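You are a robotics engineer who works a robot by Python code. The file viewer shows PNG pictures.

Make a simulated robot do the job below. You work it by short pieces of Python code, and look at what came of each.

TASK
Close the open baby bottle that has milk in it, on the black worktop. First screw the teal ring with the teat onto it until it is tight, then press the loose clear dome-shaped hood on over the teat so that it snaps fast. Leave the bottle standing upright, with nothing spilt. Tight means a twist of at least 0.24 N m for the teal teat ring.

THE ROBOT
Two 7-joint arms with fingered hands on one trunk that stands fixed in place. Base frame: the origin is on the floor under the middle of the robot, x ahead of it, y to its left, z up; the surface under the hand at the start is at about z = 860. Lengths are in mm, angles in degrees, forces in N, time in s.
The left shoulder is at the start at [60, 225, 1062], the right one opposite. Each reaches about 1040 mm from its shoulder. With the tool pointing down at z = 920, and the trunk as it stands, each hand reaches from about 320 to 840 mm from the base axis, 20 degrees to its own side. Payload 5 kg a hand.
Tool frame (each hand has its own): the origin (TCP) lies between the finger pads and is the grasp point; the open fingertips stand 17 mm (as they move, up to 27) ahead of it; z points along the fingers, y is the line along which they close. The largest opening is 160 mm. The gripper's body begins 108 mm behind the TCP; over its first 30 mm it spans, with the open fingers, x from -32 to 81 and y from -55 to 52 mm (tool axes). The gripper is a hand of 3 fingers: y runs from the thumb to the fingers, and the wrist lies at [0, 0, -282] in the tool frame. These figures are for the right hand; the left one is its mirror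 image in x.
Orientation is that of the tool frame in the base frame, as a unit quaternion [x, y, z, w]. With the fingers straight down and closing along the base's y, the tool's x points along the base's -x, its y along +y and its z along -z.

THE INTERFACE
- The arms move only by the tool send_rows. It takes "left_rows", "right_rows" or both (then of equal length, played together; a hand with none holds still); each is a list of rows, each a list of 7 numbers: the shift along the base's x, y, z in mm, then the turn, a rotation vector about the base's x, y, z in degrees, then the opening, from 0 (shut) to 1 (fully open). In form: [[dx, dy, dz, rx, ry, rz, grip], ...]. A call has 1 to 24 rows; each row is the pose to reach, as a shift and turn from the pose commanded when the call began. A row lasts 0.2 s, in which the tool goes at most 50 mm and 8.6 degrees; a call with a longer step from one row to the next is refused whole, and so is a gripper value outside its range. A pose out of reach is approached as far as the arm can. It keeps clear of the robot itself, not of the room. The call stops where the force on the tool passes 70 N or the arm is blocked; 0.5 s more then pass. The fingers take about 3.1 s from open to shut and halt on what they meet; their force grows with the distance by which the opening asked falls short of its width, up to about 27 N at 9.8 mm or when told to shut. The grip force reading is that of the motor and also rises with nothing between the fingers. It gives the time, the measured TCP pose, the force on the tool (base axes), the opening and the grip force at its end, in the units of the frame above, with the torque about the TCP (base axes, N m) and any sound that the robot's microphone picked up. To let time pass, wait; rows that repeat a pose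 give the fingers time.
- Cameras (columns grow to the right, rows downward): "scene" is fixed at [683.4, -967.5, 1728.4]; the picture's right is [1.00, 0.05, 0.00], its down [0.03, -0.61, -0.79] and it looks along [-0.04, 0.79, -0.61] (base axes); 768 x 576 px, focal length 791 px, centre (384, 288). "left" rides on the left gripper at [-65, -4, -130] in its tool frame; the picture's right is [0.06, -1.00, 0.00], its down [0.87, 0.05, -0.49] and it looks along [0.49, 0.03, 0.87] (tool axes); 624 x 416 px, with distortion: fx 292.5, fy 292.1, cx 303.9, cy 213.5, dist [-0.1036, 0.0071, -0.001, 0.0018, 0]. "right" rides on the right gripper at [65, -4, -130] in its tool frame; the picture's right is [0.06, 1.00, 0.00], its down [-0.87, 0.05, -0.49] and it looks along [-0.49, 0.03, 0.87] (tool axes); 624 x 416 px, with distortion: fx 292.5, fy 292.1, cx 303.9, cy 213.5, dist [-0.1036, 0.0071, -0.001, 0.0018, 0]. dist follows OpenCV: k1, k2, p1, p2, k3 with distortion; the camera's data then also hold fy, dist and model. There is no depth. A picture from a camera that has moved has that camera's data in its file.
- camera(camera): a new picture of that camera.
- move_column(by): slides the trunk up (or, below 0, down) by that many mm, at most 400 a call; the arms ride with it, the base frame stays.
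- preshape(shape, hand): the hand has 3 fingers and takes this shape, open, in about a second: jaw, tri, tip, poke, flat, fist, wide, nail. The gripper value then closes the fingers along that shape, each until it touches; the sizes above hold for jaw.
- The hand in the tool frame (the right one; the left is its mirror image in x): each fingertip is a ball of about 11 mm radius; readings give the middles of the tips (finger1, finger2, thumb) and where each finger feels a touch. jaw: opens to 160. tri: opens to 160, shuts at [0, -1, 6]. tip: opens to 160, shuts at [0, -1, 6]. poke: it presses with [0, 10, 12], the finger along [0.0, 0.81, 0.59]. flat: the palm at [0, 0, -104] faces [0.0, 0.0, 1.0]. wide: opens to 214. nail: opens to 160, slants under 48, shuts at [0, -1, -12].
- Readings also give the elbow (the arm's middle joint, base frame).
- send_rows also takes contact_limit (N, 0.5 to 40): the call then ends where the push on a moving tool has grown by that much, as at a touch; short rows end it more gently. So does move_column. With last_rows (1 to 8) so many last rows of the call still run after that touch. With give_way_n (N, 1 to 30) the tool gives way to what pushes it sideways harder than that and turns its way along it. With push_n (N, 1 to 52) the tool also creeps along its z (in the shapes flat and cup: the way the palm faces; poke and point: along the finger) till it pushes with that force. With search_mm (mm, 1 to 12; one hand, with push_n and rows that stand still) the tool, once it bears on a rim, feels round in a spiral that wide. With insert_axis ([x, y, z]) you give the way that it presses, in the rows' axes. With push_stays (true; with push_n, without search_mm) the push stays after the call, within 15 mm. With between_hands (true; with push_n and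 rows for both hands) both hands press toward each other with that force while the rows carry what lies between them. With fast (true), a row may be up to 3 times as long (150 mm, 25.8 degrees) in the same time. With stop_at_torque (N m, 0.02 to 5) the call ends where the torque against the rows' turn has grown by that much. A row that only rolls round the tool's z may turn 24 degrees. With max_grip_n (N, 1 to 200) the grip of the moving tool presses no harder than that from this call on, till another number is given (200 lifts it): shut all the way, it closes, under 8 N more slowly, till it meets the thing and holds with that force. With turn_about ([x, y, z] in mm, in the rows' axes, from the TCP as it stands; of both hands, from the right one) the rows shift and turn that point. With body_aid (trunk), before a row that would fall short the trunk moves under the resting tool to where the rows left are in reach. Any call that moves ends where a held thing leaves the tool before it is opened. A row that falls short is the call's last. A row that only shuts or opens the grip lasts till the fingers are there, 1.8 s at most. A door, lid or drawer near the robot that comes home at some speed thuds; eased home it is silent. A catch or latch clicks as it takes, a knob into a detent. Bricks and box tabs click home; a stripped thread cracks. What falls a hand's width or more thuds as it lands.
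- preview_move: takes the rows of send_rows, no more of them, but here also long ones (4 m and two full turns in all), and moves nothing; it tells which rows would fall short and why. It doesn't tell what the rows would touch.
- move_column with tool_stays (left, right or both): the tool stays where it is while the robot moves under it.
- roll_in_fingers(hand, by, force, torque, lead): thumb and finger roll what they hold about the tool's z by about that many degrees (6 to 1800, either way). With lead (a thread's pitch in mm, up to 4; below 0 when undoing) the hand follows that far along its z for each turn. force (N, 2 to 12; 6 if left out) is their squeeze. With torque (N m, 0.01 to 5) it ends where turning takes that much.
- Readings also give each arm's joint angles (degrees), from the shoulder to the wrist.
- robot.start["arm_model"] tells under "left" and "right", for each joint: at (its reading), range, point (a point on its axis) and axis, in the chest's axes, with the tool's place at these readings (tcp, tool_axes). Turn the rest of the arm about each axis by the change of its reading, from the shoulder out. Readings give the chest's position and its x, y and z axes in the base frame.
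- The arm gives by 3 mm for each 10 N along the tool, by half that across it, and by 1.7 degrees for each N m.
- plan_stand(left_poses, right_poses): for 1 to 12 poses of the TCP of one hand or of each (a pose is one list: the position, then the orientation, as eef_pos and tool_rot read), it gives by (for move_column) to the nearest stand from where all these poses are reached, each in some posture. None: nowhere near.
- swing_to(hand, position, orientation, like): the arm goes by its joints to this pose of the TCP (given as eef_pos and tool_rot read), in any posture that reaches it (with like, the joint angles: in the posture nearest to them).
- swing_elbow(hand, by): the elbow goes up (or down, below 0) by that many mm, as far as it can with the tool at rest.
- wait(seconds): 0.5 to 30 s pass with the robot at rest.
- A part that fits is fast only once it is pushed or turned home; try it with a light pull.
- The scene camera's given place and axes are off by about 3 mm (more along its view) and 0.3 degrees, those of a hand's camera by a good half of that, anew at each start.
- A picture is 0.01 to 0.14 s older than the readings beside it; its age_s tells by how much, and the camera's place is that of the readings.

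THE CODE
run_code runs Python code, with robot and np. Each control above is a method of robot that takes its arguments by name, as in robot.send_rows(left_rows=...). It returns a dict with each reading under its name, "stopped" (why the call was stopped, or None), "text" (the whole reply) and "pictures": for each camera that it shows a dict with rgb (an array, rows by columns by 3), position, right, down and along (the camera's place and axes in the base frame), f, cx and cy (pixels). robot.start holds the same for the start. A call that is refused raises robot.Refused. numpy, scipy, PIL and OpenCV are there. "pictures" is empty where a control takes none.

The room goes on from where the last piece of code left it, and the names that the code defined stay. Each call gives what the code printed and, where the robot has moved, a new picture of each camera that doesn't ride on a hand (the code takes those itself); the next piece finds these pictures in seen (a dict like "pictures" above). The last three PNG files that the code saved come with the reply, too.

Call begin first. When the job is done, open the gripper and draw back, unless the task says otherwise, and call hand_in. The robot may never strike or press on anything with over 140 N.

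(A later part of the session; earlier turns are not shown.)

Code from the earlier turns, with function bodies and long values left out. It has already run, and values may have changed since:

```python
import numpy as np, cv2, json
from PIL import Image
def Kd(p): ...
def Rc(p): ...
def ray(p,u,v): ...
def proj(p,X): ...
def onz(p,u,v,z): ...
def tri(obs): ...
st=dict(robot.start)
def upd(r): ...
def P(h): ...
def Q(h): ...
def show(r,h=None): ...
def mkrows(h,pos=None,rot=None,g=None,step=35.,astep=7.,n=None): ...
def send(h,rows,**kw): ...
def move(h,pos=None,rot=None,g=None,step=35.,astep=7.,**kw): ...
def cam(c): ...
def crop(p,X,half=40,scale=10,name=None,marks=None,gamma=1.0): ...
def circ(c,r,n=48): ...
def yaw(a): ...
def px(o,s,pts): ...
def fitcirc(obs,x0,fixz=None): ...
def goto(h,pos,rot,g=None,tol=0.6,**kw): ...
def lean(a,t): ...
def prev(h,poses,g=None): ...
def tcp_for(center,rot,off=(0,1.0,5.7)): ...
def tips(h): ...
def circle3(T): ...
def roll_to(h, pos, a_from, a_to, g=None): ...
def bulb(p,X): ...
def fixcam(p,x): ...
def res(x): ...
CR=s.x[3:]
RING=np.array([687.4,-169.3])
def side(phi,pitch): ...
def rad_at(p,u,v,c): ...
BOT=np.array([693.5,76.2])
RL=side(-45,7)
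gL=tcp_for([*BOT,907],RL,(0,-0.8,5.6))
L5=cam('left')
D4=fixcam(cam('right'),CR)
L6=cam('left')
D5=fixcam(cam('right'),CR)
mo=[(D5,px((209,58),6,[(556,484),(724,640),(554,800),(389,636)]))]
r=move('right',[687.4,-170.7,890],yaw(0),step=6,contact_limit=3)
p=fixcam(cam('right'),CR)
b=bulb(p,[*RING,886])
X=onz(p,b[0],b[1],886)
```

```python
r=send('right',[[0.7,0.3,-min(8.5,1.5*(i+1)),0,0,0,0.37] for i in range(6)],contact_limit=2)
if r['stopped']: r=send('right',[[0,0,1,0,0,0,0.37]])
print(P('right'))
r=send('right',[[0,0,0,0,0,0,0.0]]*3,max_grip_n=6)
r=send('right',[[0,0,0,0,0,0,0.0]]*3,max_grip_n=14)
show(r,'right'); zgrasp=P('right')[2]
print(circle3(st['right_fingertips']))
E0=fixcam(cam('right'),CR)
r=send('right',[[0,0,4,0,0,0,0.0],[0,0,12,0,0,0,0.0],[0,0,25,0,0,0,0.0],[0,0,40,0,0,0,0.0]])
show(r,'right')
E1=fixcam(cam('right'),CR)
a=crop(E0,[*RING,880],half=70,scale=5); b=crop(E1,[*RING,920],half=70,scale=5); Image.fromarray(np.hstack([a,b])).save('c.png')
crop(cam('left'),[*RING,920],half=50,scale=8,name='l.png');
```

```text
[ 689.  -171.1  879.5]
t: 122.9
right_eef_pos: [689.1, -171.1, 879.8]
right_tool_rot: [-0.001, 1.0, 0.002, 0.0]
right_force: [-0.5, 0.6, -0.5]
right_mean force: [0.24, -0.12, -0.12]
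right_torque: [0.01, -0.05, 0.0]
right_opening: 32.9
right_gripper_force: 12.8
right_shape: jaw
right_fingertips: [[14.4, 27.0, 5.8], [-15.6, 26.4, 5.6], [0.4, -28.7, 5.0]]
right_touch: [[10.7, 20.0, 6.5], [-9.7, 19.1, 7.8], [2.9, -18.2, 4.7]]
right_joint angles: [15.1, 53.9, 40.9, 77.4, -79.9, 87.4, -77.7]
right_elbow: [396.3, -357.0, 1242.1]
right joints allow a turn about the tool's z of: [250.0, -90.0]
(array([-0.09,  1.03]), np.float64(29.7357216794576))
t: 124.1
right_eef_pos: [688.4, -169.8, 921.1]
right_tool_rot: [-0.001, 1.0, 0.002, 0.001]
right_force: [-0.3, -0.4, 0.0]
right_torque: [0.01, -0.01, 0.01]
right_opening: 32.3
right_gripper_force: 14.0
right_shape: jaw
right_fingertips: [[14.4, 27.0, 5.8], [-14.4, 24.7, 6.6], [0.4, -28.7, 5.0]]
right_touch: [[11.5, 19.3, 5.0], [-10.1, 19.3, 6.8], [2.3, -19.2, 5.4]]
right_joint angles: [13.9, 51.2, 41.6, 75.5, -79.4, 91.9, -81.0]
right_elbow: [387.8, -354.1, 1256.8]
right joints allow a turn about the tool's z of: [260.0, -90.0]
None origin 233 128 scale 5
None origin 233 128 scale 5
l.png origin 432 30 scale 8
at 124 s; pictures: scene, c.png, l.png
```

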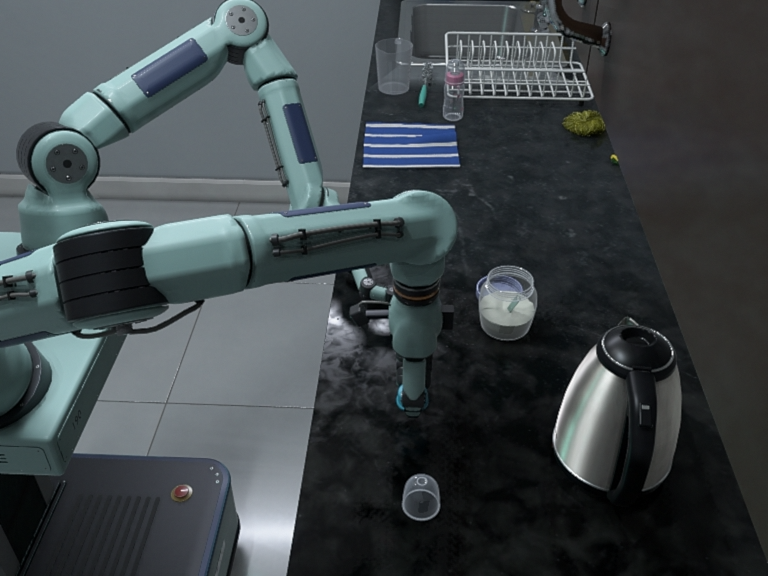

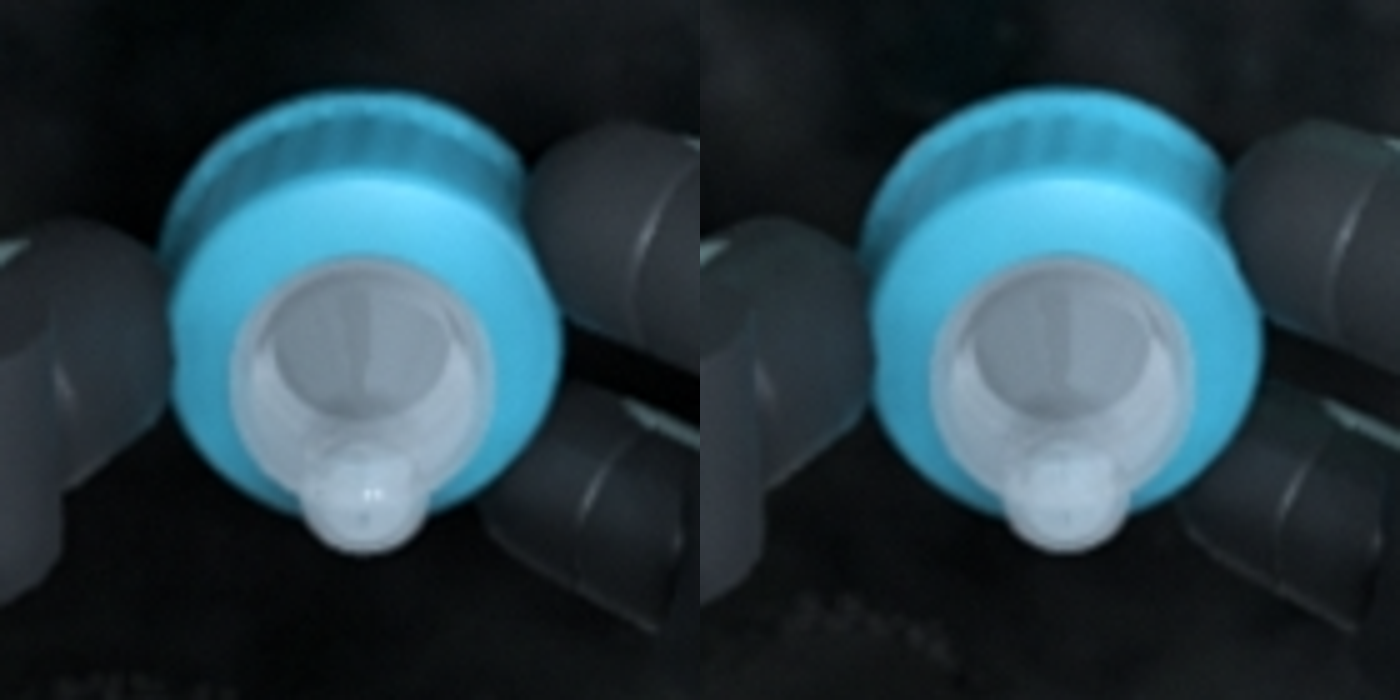

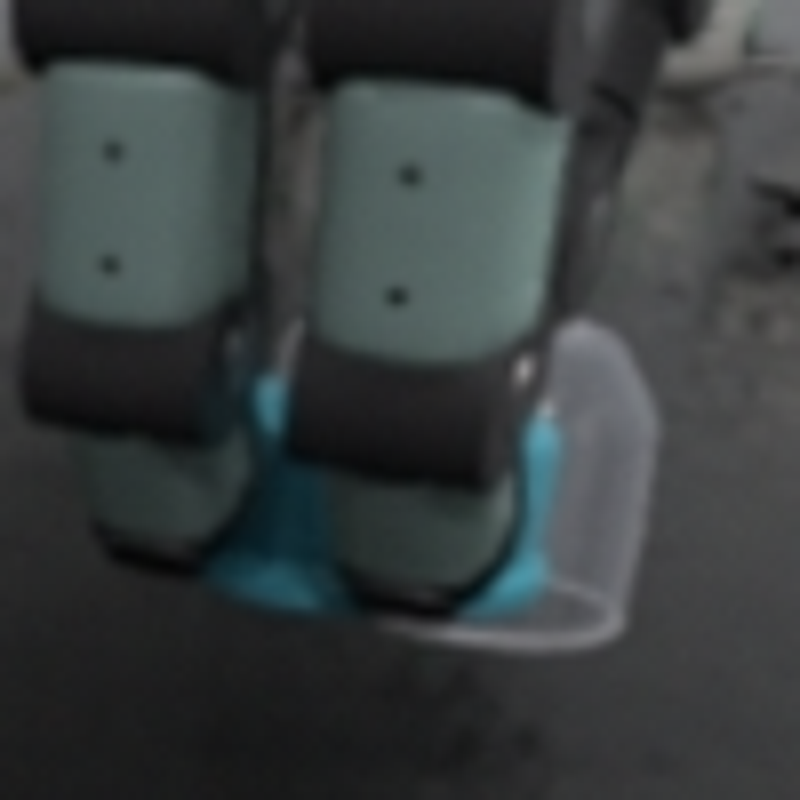

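```python
b=bulb(E1,[688,-169,927]); X=onz(E1,b[0],b[1],P('right')[2]+6); print('ring in tool',Q('right').inv().apply(X-P('right')),b)
OFF=np.array([0.5,1.0,0])
BOT=np.array([694.0,78.0])
r=move('right',[688,-150,1020],yaw(0),step=25)
Ry=yaw(-45)
r=move('right',tcp_for([*BOT,1020],Ry,OFF),Ry,step=25)
r=goto('right',tcp_for([*BOT,998],Ry,OFF),Ry,step=8,tol=1.3)
show(r)
F1=fixcam(cam('right'),CR); L7=cam('left')
zb=P('right')[2]-18.5
crop(F1,[*BOT,975],half=80,scale=6,name='c.png',marks=[circ([*BOT,966],17.6),circ([*BOT,zb+1.5],22.5),circ([*BOT,zb+19],20)]);
crop(L7,[*BOT,972],half=90,scale=6,name='l.png',marks=[circ([*BOT,966],17.6),circ([*BOT,zb],22.5)]);
```

```text
ring in tool [ 0.6   1.37 -6.  ] (np.float64(305.082637569472), np.float64(204.8410149017895), np.float64(26.229284256886153), np.float64(0.525925537882514))
t: 130.6
left_eef_pos: [689.0, 80.2, 907.0]
left_tool_rot: [0.287, 0.691, -0.254, 0.613]
left_force: [0.2, -0.2, -0.5]
left_torque: [0.04, -0.02, 0.0]
left_opening: 42.1
left_gripper_force: 19.8
left_shape: jaw
left_fingertips: [[-15.0, 32.1, 5.9], [15.3, 32.6, 6.7], [0.0, -32.1, 5.4]]
left_touch: [[-14.4, 24.5, 6.2], [15.3, 24.0, 5.4], [0.1, -23.4, 5.1]]
left_joint angles: [36.8, 53.1, 30.4, 119.2, 106.9, 49.9, -120.6]
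left_elbow: [344.9, 476.7, 1196.2]
right_eef_pos: [693.1, 76.7, 998.4]
right_tool_rot: [0.383, 0.924, 0.0, 0.001]
right_force: [0.3, -1.4, -0.1]
right_torque: [-0.01, -0.03, -0.02]
right_opening: 32.3
right_gripper_force: 14.2
right_shape: jaw
right_fingertips: [[14.4, 27.0, 5.8], [-14.4, 24.7, 6.6], [0.4, -28.7, 5.0]]
right_touch: [[10.9, 20.0, 5.6], [-9.3, 18.9, 6.9], [2.4, -19.1, 5.4]]
right_joint angles: [-19.3, 65.6, 32.3, 41.0, -81.8, 112.5, -40.4]
right_elbow: [410.4, -134.8, 1238.7]
right joints allow a turn about the tool's z of: [210.0, -130.0]
c.png origin 224 103 scale 6
l.png origin 202 -40 scale 6
at 131 s; pictures: scene, c.png, l.png
```

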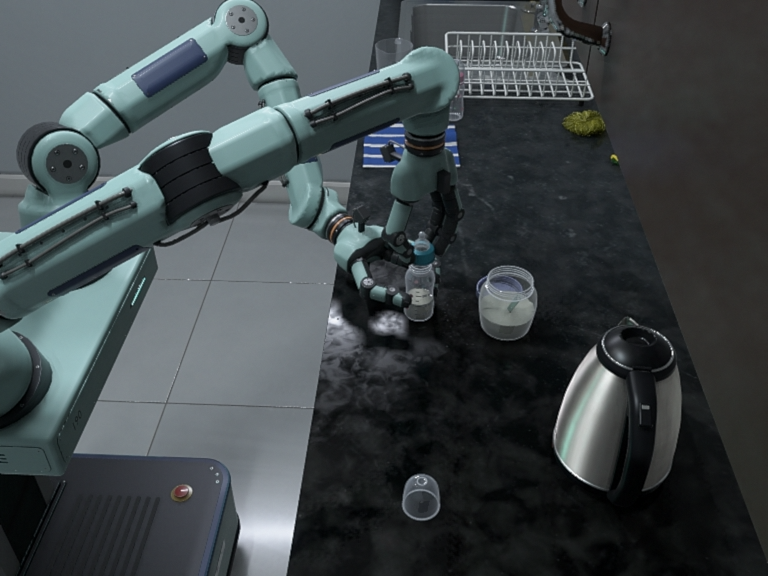

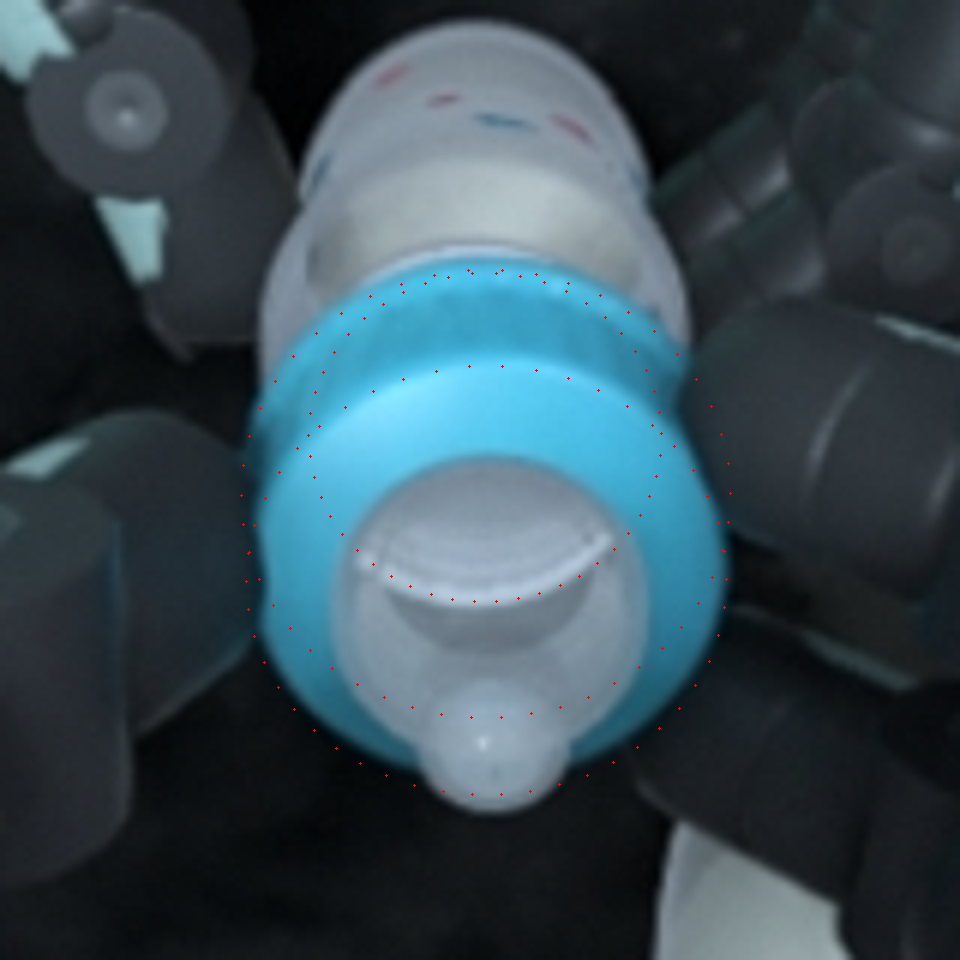

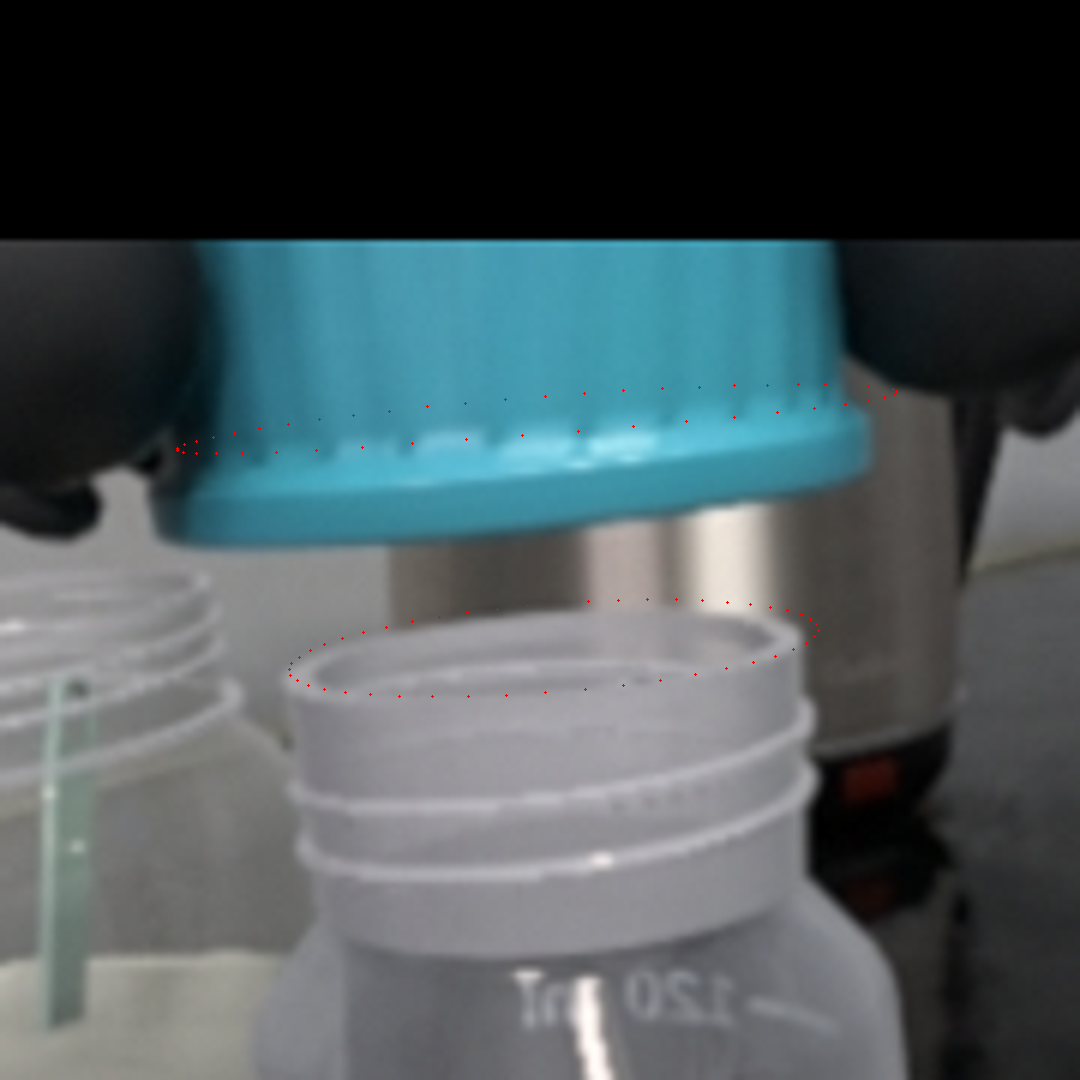

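```python
r=send('right',[[-0.8,-0.8,-3,0,0,0,0],[-0.8,-0.8,-6.5,0,0,0,0]],contact_limit=2)
show(r,'right')
L8=cam('left'); S3=cam('scene'); F2=fixcam(cam('right'),CR)
crop(L8,[*BOT,965],half=80,scale=6,name='l.png');
crop(S3,[*BOT,965],half=30,scale=16,name='s.png');
crop(F2,[*BOT,975],half=80,scale=6,name='c.png',marks=[circ([*BOT,966],17.6)]);
```

```text
t: 131.4
right_eef_pos: [693.1, 75.9, 991.8]
right_tool_rot: [0.383, 0.924, 0.0, 0.001]
right_force: [-0.4, -0.2, 0.5]
right_torque: [-0.04, -0.03, 0.03]
right_opening: 32.3
right_gripper_force: 14.2
right_shape: jaw
right_fingertips: [[14.4, 27.0, 5.8], [-14.4, 24.7, 6.6], [0.4, -28.7, 5.0]]
right_touch: [[11.4, 19.6, 5.9], [-10.4, 18.8, 6.8], [1.9, -19.6, 5.6]]
right_joint angles: [-17.9, 65.8, 35.0, 42.7, -83.8, 111.8, -38.8]
right_elbow: [415.7, -140.6, 1236.5]
right joints allow a turn about the tool's z of: [210.0, -130.0]
l.png origin 214 -11 scale 6
s.png origin 395 234 scale 16
c.png origin 225 103 scale 6
at 131 s; pictures: scene, l.png, s.png, c.png
```

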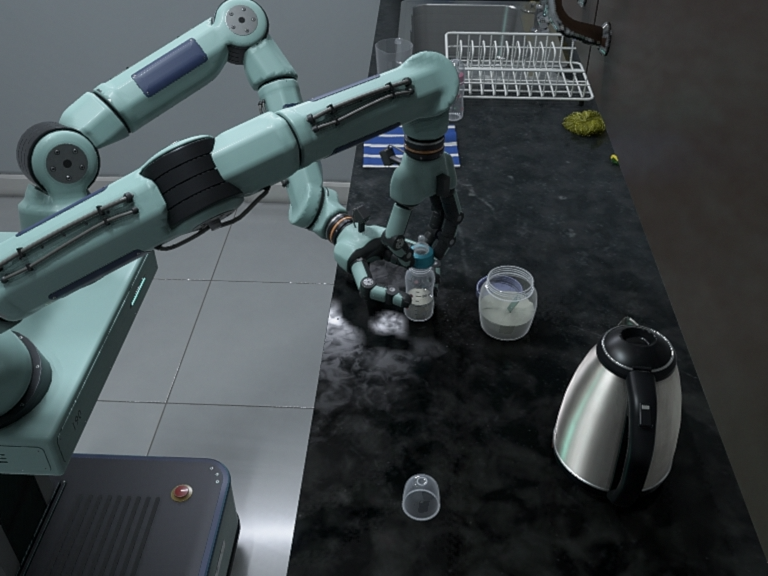

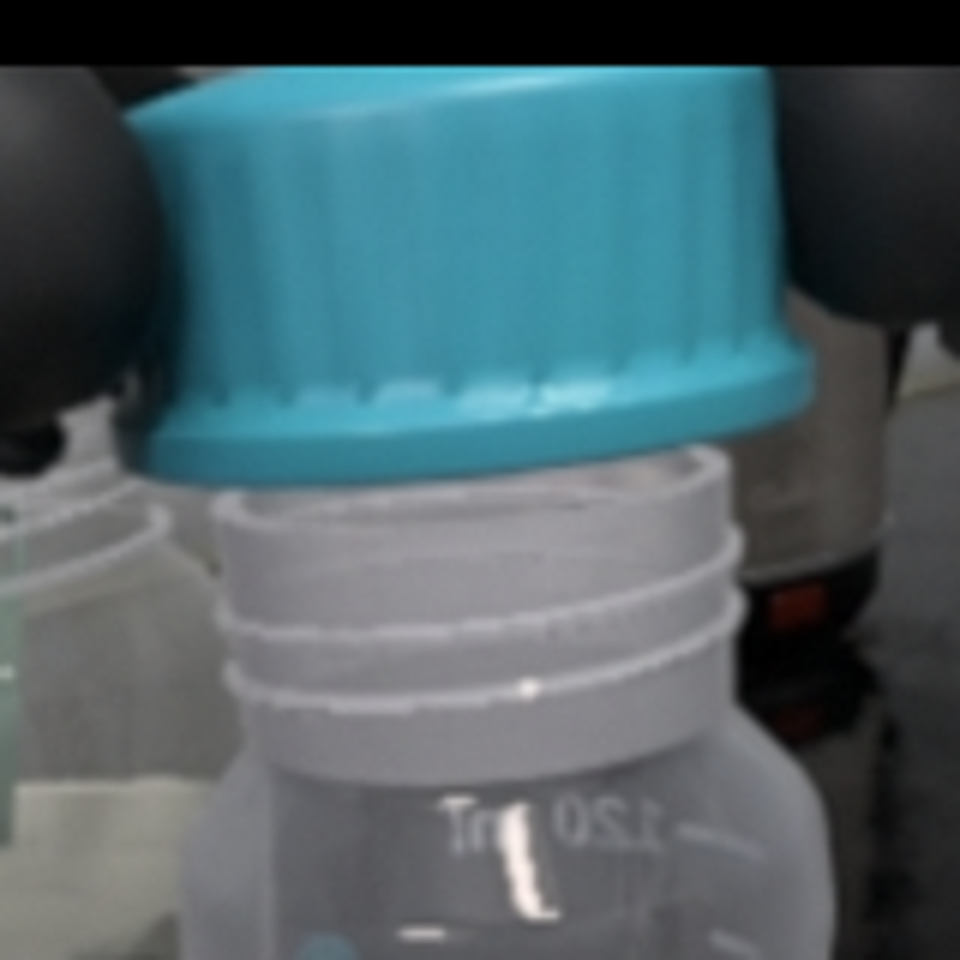

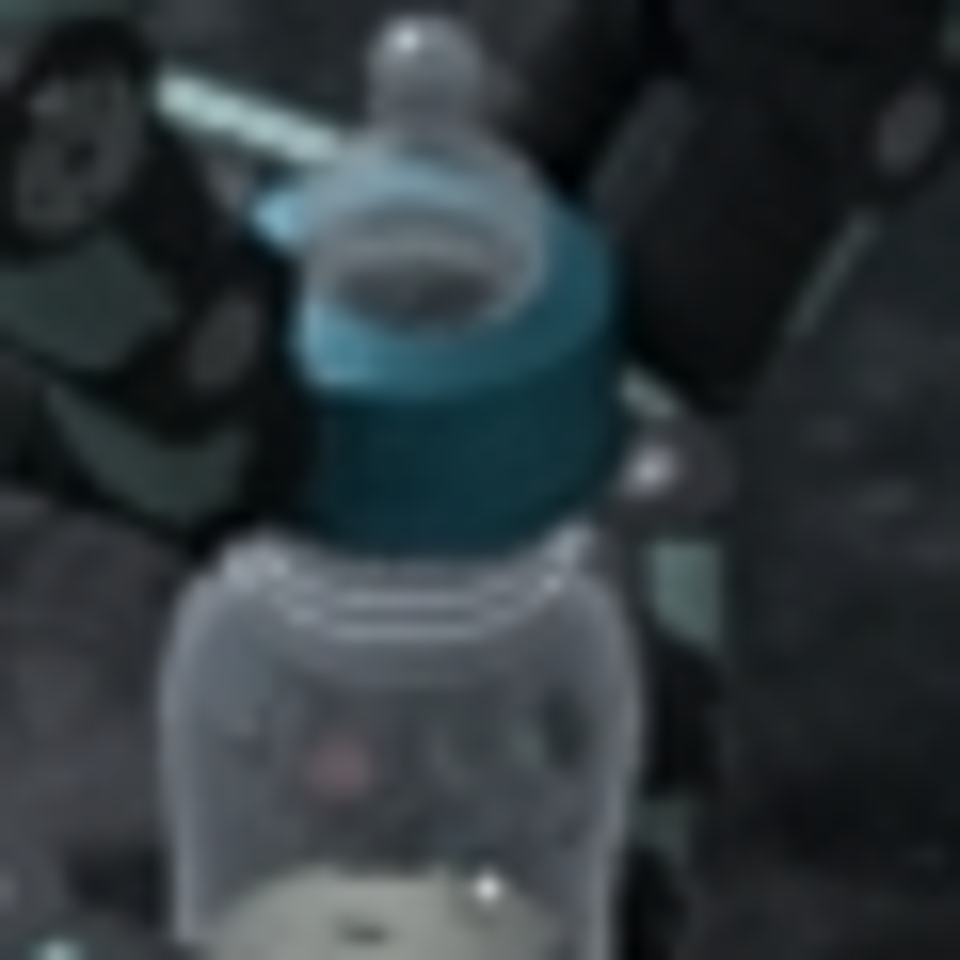

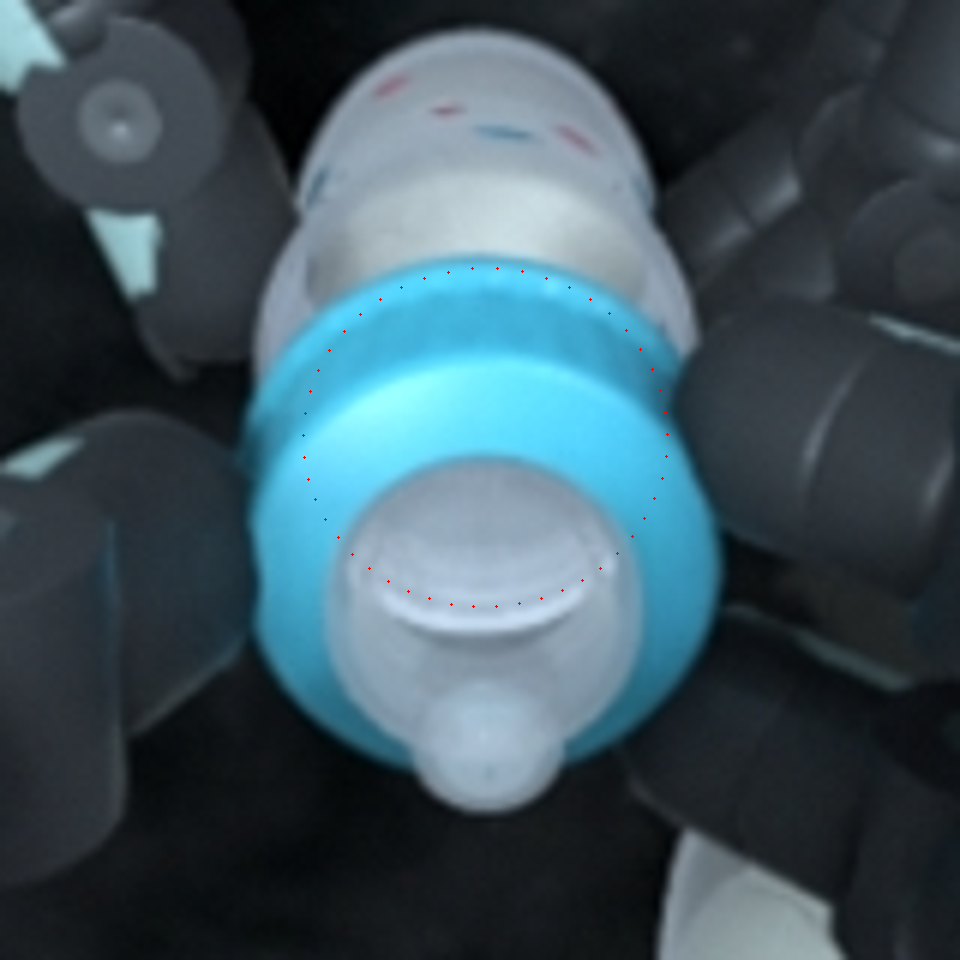

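```python
print(F2['position'],F1['position'],E1['position'],E0['position'])
o=(225,103)
b=bulb(F2,[*BOT,997]); print(b)
for dz in (-2,0,2):
    zc=F2['position'][2]-132+dz   # TCP height as this picture has it
    Xb=onz(F2,b[0],b[1],zc+6)
    fl=[onz(F2,*q,zc-17) for q in px(o,6,[(487,255),(350,295),(270,375),(620,293)])]
    rim=[onz(F2,*q,zc-22.3) for q in px(o,6,[(484,635),(400,612),(570,611)])]
    d=np.array([.707,-.707])
    print(dz,'bulb',Xb[:2],'flange r',[round(float(np.linalg.norm((f-Xb)[:2])),1) for f in fl],'rim r',[round(float(np.linalg.norm((f-Xb)[:2])),1) for f in rim])
# left camera: distance by widths
for nm,pts in [('ring',[(112,440),(815,385)]),('mouth',[(212,510),(730,460)])]:
    q=px((214,-11),6,pts); r1=ray(L8,*q[0])[1]; r2=ray(L8,*q[1])[1]
    a1=np.arctan2(r1[1],r1[0]);a2=np.arctan2(r2[1],r2[0]); D=np.linalg.norm(L8['position'][:2]-BOT)
    print(nm,'azimuth',np.degrees((a1+a2)/2),'radius if at axis',D*np.sin(abs(a1-a2)/2),D)
```

```text
[ 644.79  120.13 1124.02] [ 643.79  121.53 1129.23] [ 621.16 -174.1  1054.23] [ 621.56 -173.6  1013.53]
(np.float64(305.22182262862884), np.float64(205.2124919235034), np.float64(26.21058294709642), np.float64(0.5212219301670451))
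-2 bulb [695.97  76.  ] flange r [23.7, 23.4, 23.1, 23.6] rim r [17.1, 16.7, 16.8]
0 bulb [695.17  76.69] flange r [23.2, 22.9, 22.7, 23.2] rim r [17.1, 16.6, 16.8]
2 bulb [694.37  77.38] flange r [22.8, 22.5, 22.3, 22.7] rim r [17.0, 16.6, 16.7]
ring azimuth -42.626696429196286 radius if at axis 22.879305488582236 126.86248460439356
mouth azimuth -42.67542314540431 radius if at axis 17.303822704695005 126.86248460439356
at 131 s; pictures: none, as the robot has not moved
```

```python
r=send('right',[[-0.4,0.4,-1.0*(i+1),0,0,0,0] for i in range(16)],contact_limit=2.5)
show(r)
r=upd(robot.wait(seconds=1)); print([l for l in r['text'].split('\n') if 'force' in l or 'torque' in l or 'eef' in l])
L9=cam('left')
crop(L9,[*BOT,960],half=80,scale=6,name='l.png');
```

```text
STOPPED stopped in row 8 (right hand): the force on the tool changed by as much as was asked; the commanded pose now lies on the row's line, as far along as the tool got
t: 133.6
left_eef_pos: [689.0, 80.2, 906.9]
left_tool_rot: [0.287, 0.691, -0.254, 0.613]
left_force: [0.7, 0.4, 0.0]
left_torque: [0.01, 0.01, 0.03]
left_opening: 42.1
left_gripper_force: 19.8
left_shape: jaw
left_fingertips: [[-15.0, 32.1, 5.9], [15.3, 32.6, 6.7], [0.0, -32.1, 5.4]]
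left_touch: [[-14.4, 24.1, 6.4], [14.9, 24.6, 4.5], [0.0, -22.7, 5.1]]
left_joint angles: [36.8, 53.2, 30.4, 119.2, 106.9, 50.0, -120.7]
left_elbow: [344.9, 476.7, 1196.2]
right_eef_pos: [692.4, 75.2, 986.4]
right_tool_rot: [0.383, 0.924, -0.001, 0.0]
right_force: [-0.6, -0.4, 0.6]
right_torque: [-0.02, 0.01, 0.04]
right_opening: 32.7
right_gripper_force: 13.8
right_shape: jaw
right_fingertips: [[14.4, 27.0, 5.8], [-14.4, 24.7, 6.6], [0.4, -28.7, 5.0]]
right_touch: [[10.9, 19.5, 6.0], [-9.6, 19.4, 6.4], [2.5, -18.9, 4.9]]
right_joint angles: [-17.7, 66.0, 35.0, 43.2, -83.6, 111.1, -38.2]
right_elbow: [416.8, -140.5, 1234.1]
right joints allow a turn about the tool's z of: [210.0, -130.0]
stopped in row 8 (right hand): the force on the tool changed by as much as was asked; the commanded pose now lies on the row's line, as far along as the tool got
['left_eef_pos: [689.0, 80.2, 906.9]', 'left_force: [0.0, 0.2, -0.5]', 'left_mean force: [-0.02, -0.01, 0.28]', 'left_torque: [-0.01, 0.01, -0.02]', 'left_gripper_force: 20.0', 'right_eef_pos: [692.4, 75.2, 986.5]', 'right_force: [0.5, 0.0, 0.9]', 'right_mean force: [-0.2, -0.01, 1.2]', 'right_torque: [-0.05, 0.03, -0.04]', 'right_gripper_force: 14.1']
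l.png origin 215 2 scale 6
at 135 s; pictures: scene, l.png
```

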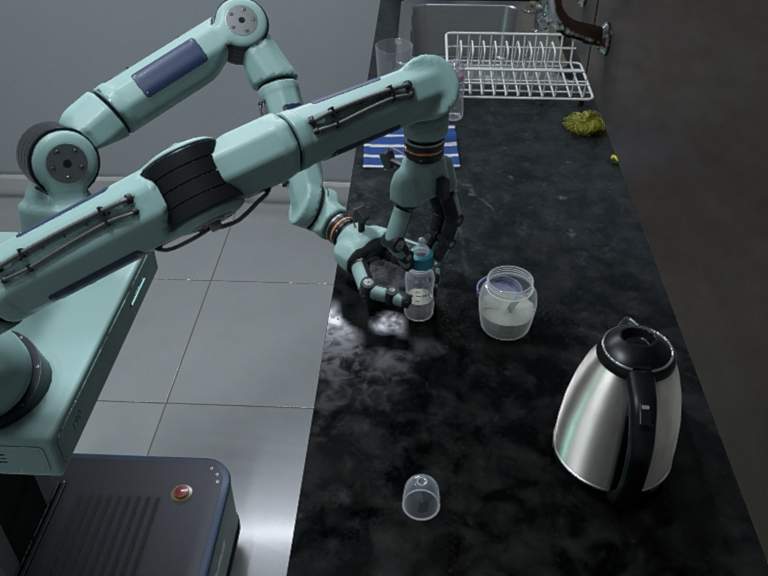

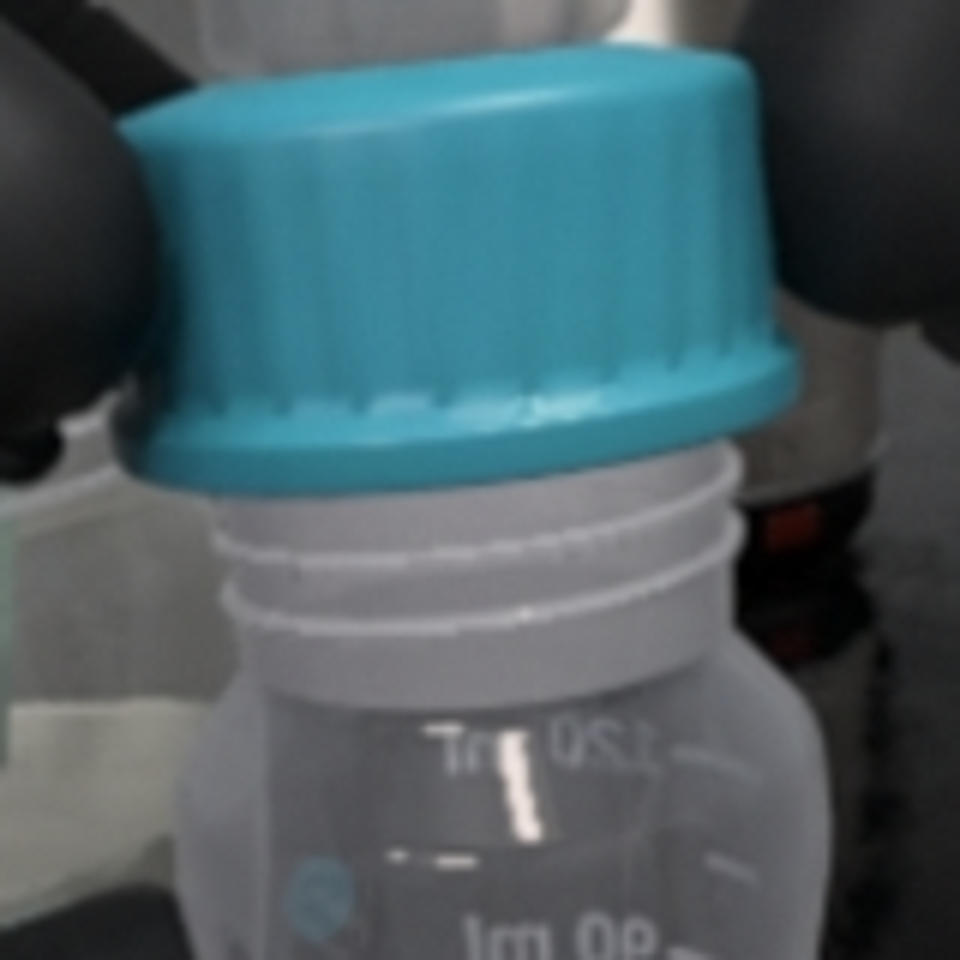

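```python
def cur_yaw():
    y=Q('right').apply([0,1,0]); return np.degrees(np.arctan2(y[1],y[0]))-90
def brief(r):
    print('t',r['t'],'pos',P('right'),'yaw %.1f'%cur_yaw(),'j7',st['right_joint angles'][6],'F',r['right_force'],'T',r['right_torque'],'open',r['right_opening'],'| L F',r['left_force'],'T',r['left_torque'])
    for ln in r['text'].split('\n'):
        if not ln.startswith(('left_','right_','t:','chest','trunk','left joints')): print('   ',ln)
def turn(deg,per=10.,g=0.0,**kw):
    n=int(np.ceil(abs(deg)/per))
    r=send('right',[[0,0,0,0,0,deg*(i+1)/n,g] for i in range(n)],turn_about=list(map(float,Q('right').apply(OFF))),**kw); brief(r); return r
OFF=np.array([0.6,1.3,0])
r=send('right',[[0,0,0,0,0,0,0]]*5,push_n=3); brief(r)
ims=[crop(cam('left'),[*BOT,962],half=80,scale=3)]
for k in range(3):
    r=turn(40,per=8,push_n=3,stop_at_torque=0.15)
    ims.append(crop(cam('left'),[*BOT,962],half=80,scale=3))
    if r['stopped']: break
Image.fromarray(np.hstack(ims)).save('l.png')
```

```text
t 135.7 pos [692.3  75.3 986.1] yaw -45.0 j7 -38.1 F [-0.5, 0.1, 3.1] T [-0.04, 0.05, 0.0] open 32.7 | L F [0.0, 0.4, -0.7] T [0.04, 0.0, 0.01]
    right joints allow a turn about the tool's z of: [210.0, -130.0]
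None origin 214 -3 scale 3
t 137.2 pos [693.5  74.7 980.5] yaw -4.6 j7 -77.8 F [0.4, -0.1, -0.3] T [0.01, -0.03, -0.02] open 32.7 | L F [0.1, -1.2, 0.6] T [-0.01, 0.02, 0.01]
    right joints allow a turn about the tool's z of: [250.0, -90.0]
None origin 214 -3 scale 3
STOPPED stopped in row 5 (right hand): the torque grew by the amount asked; the commanded pose is now the measured one
t 138.9 pos [694.5  76.2 976.7] yaw 30.5 j7 -112.6 F [0.3, 0.6, 0.9] T [0.01, 0.03, -0.09] open 32.5 | L F [0.1, -1.0, 0.7] T [-0.01, -0.01, 0.07]
    right joints allow a turn about the tool's z of: [290.0, -60.0]
    stopped in row 5 (right hand): the torque grew by the amount asked; the commanded pose is now the measured one
None origin 214 -2 scale 3
at 139 s; pictures: scene, l.png
```

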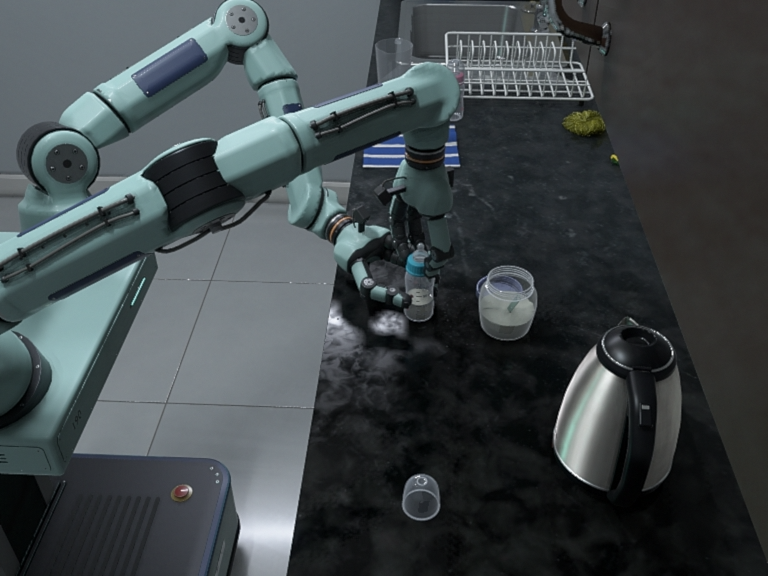

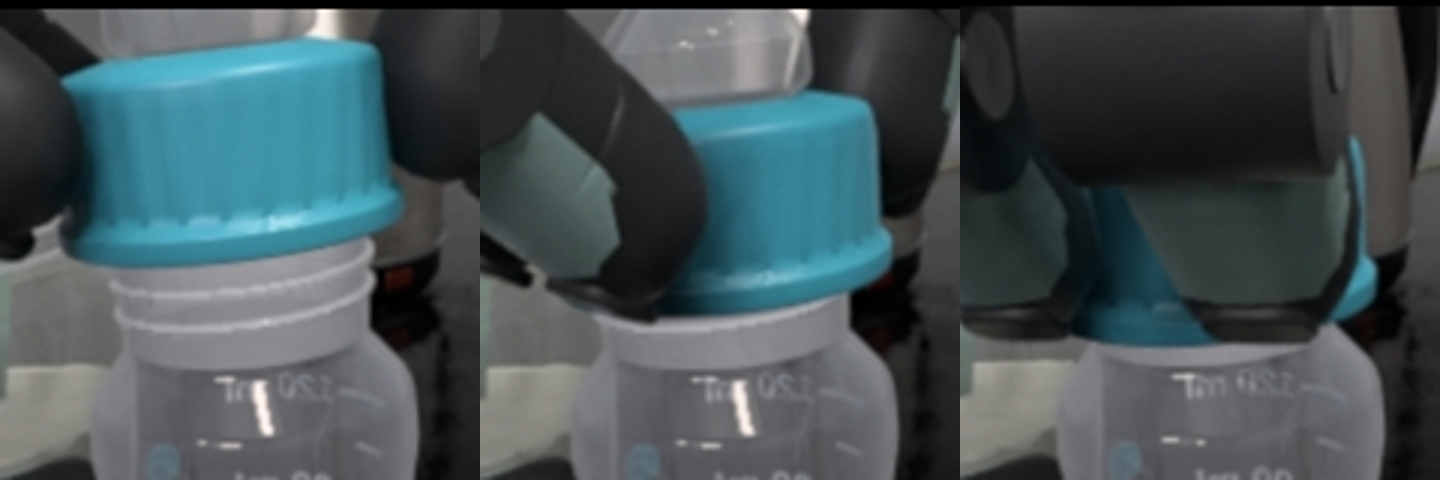

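```python
r=upd(robot.wait(seconds=0.6)); brief(r)
ims=[]
for k in range(3):
    r=turn(-38,per=7,push_n=3,stop_at_torque=0.25 if k==0 else 0.15)
    ims.append(crop(cam('left'),[*BOT,958],half=80,scale=3))
    if r['stopped']: break
Image.fromarray(np.hstack(ims)).save('l.png')
```

```text
t 139.5 pos [694.4  76.3 976.7] yaw 30.6 j7 -112.6 F [-0.1, 0.1, 0.7] T [0.05, 0.01, -0.1] open 32.5 | L F [-0.4, -1.1, 0.1] T [0.0, -0.02, 0.11]
t 141.1 pos [694.   76.6 975.8] yaw -7.2 j7 -74.3 F [1.7, 0.6, 2.8] T [0.01, -0.01, 0.03] open 32.2 | L F [-1.5, -0.6, 0.2] T [0.0, -0.03, -0.04]
    right joints allow a turn about the tool's z of: [250.0, -90.0]
None origin 217 9 scale 3
t 142.8 pos [693.6  76.4 975.3] yaw -45.5 j7 -36.0 F [0.6, -0.9, 3.2] T [0.01, -0.02, 0.08] open 32.3 | L F [-0.5, 1.1, 0.5] T [0.0, 0.01, -0.06]
    right joints allow a turn about the tool's z of: [210.0, -130.0]
None origin 218 9 scale 3
t 144.4 pos [691.8  76.8 975.7] yaw -83.5 j7 1.5 F [1.0, -1.1, 3.7] T [0.0, 0.0, 0.05] open 32.3 | L F [0.3, 0.7, 0.8] T [-0.02, 0.02, -0.04]
    right joints allow a turn about the tool's z of: [180.0, -170.0]
None origin 218 9 scale 3
at 144 s; pictures: scene, l.png
```

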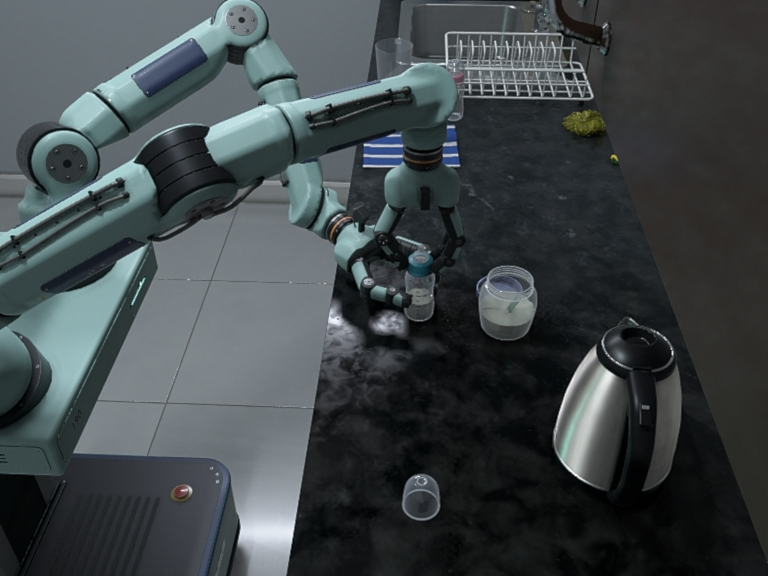

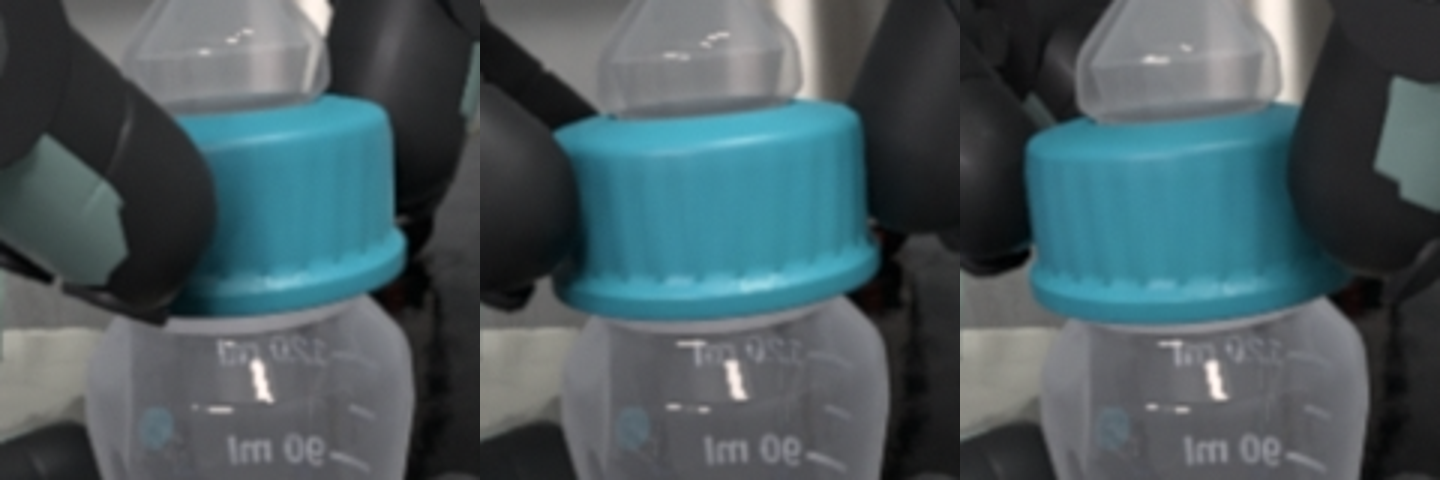

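```python
ims=[]
for k in range(4):
    r=turn(-40,per=6,push_n=3,stop_at_torque=0.12)
    ims.append(crop(cam('left'),[*BOT,958],half=80,scale=3))
    if r['stopped'] or r['right_torque'][2]>0.14: break
Image.fromarray(np.hstack(ims)).save('l.png')
```

```text
t 146.3 pos [692.6  76.9 974.5] yaw -123.1 j7 40.0 F [0.3, -0.4, 1.3] T [0.01, -0.03, 0.06] open 31.8 | L F [0.5, 1.4, 1.3] T [0.01, -0.04, -0.03]
    right joints allow a turn about the tool's z of: [140.0, -210.0]
None origin 216 8 scale 3
t 148.2 pos [693.6  78.8 973.8] yaw -163.1 j7 79.3 F [0.1, -0.7, 2.1] T [0.03, -0.03, 0.03] open 32.5 | L F [0.1, 0.4, 0.0] T [-0.02, 0.0, -0.02]
    right joints allow a turn about the tool's z of: [100.0, -250.0]
None origin 216 8 scale 3
t 150.1 pos [691.8  80.5 973.3] yaw -203.0 j7 117.4 F [-0.1, -0.3, 2.8] T [-0.01, -0.03, 0.03] open 32.2 | L F [-0.5, 0.1, 1.3] T [0.0, -0.05, -0.06]
    right joints allow a turn about the tool's z of: [60.0, -290.0]
None origin 215 8 scale 3
t 152.2 pos [694.2  79.6 973.3] yaw -243.2 j7 155.8 F [0.4, 0.9, 2.5] T [0.01, 0.01, 0.04] open 31.8 | L F [0.0, -0.9, 0.5] T [0.05, -0.01, -0.06]
    right joints allow a turn about the tool's z of: [20.0, -330.0]
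None origin 215 8 scale 3
at 152 s; pictures: scene, l.png
```

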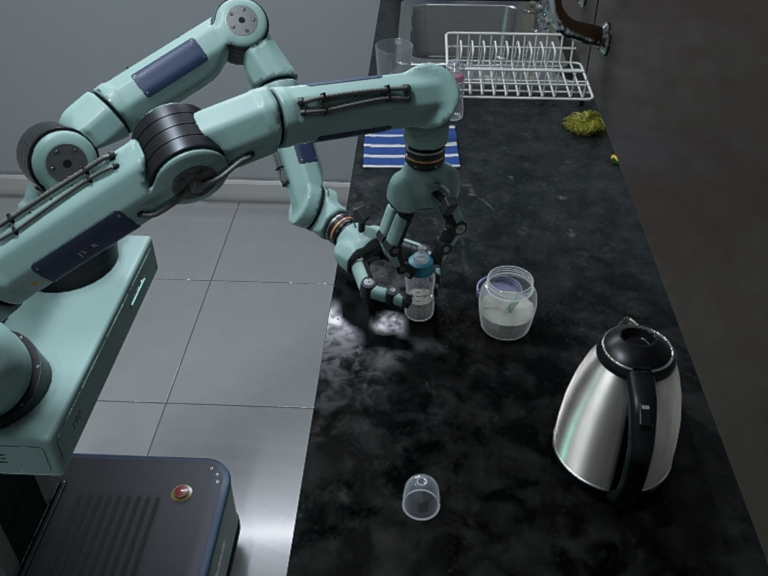

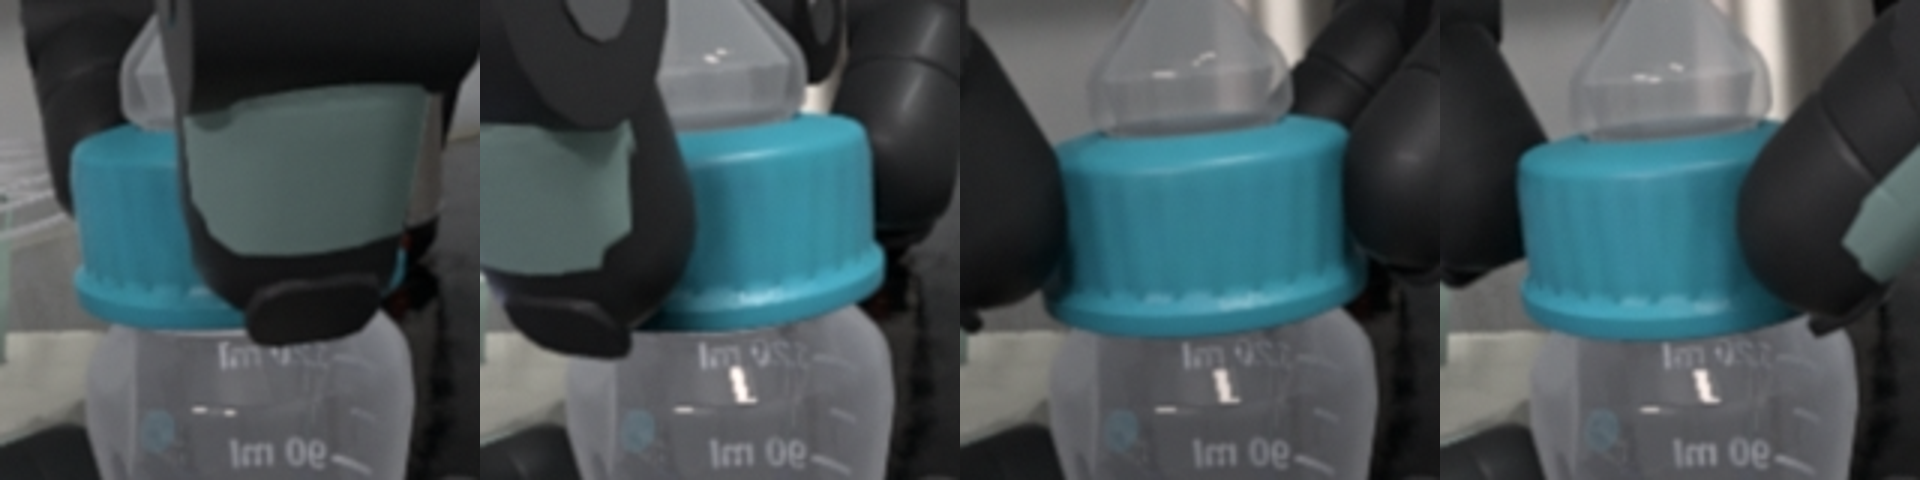

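```python
r=send('right',[[0,0,0.5,0,0,0,0.33]]*2); brief(r)
r=turn(225,per=15,g=0.33)
p=fixcam(cam('right'),CR); b=bulb(p,[*BOT,979]); X=onz(p,b[0],b[1],p['position'][2]-126); print(b,'(centred: 305.1, 204.9)')
a=crop(p,[*BOT,972],half=80,scale=4); b2=crop(cam('left'),[*BOT,958],half=80,scale=4)
Image.fromarray(np.hstack([a,b2])).save('l.png')
```

```text
t 153.8 pos [694.2  78.5 972. ] yaw -243.2 j7 156.0 F [0.1, -0.6, -0.8] T [0.0, -0.01, 0.05] open 52.7 | L F [0.5, 0.7, -0.6] T [0.03, -0.03, 0.01]
    right joints allow a turn about the tool's z of: [20.0, -330.0]
t 157.2 pos [693.2  75.1 973.3] yaw -18.2 j7 -64.3 F [1.4, 0.5, -0.1] T [0.03, -0.05, 0.0] open 52.6 | L F [-0.6, 1.1, 1.2] T [0.03, 0.0, 0.03]
    right joints allow a turn about the tool's z of: [240.0, -110.0]
(np.float64(305.33455225505753), np.float64(206.8975175188398), np.float64(26.243733303230293), np.float64(0.5394450183852777)) (centred: 305.1, 204.9)
None origin 225 121 scale 4
None origin 216 8 scale 4
at 157 s; pictures: scene, l.png
```

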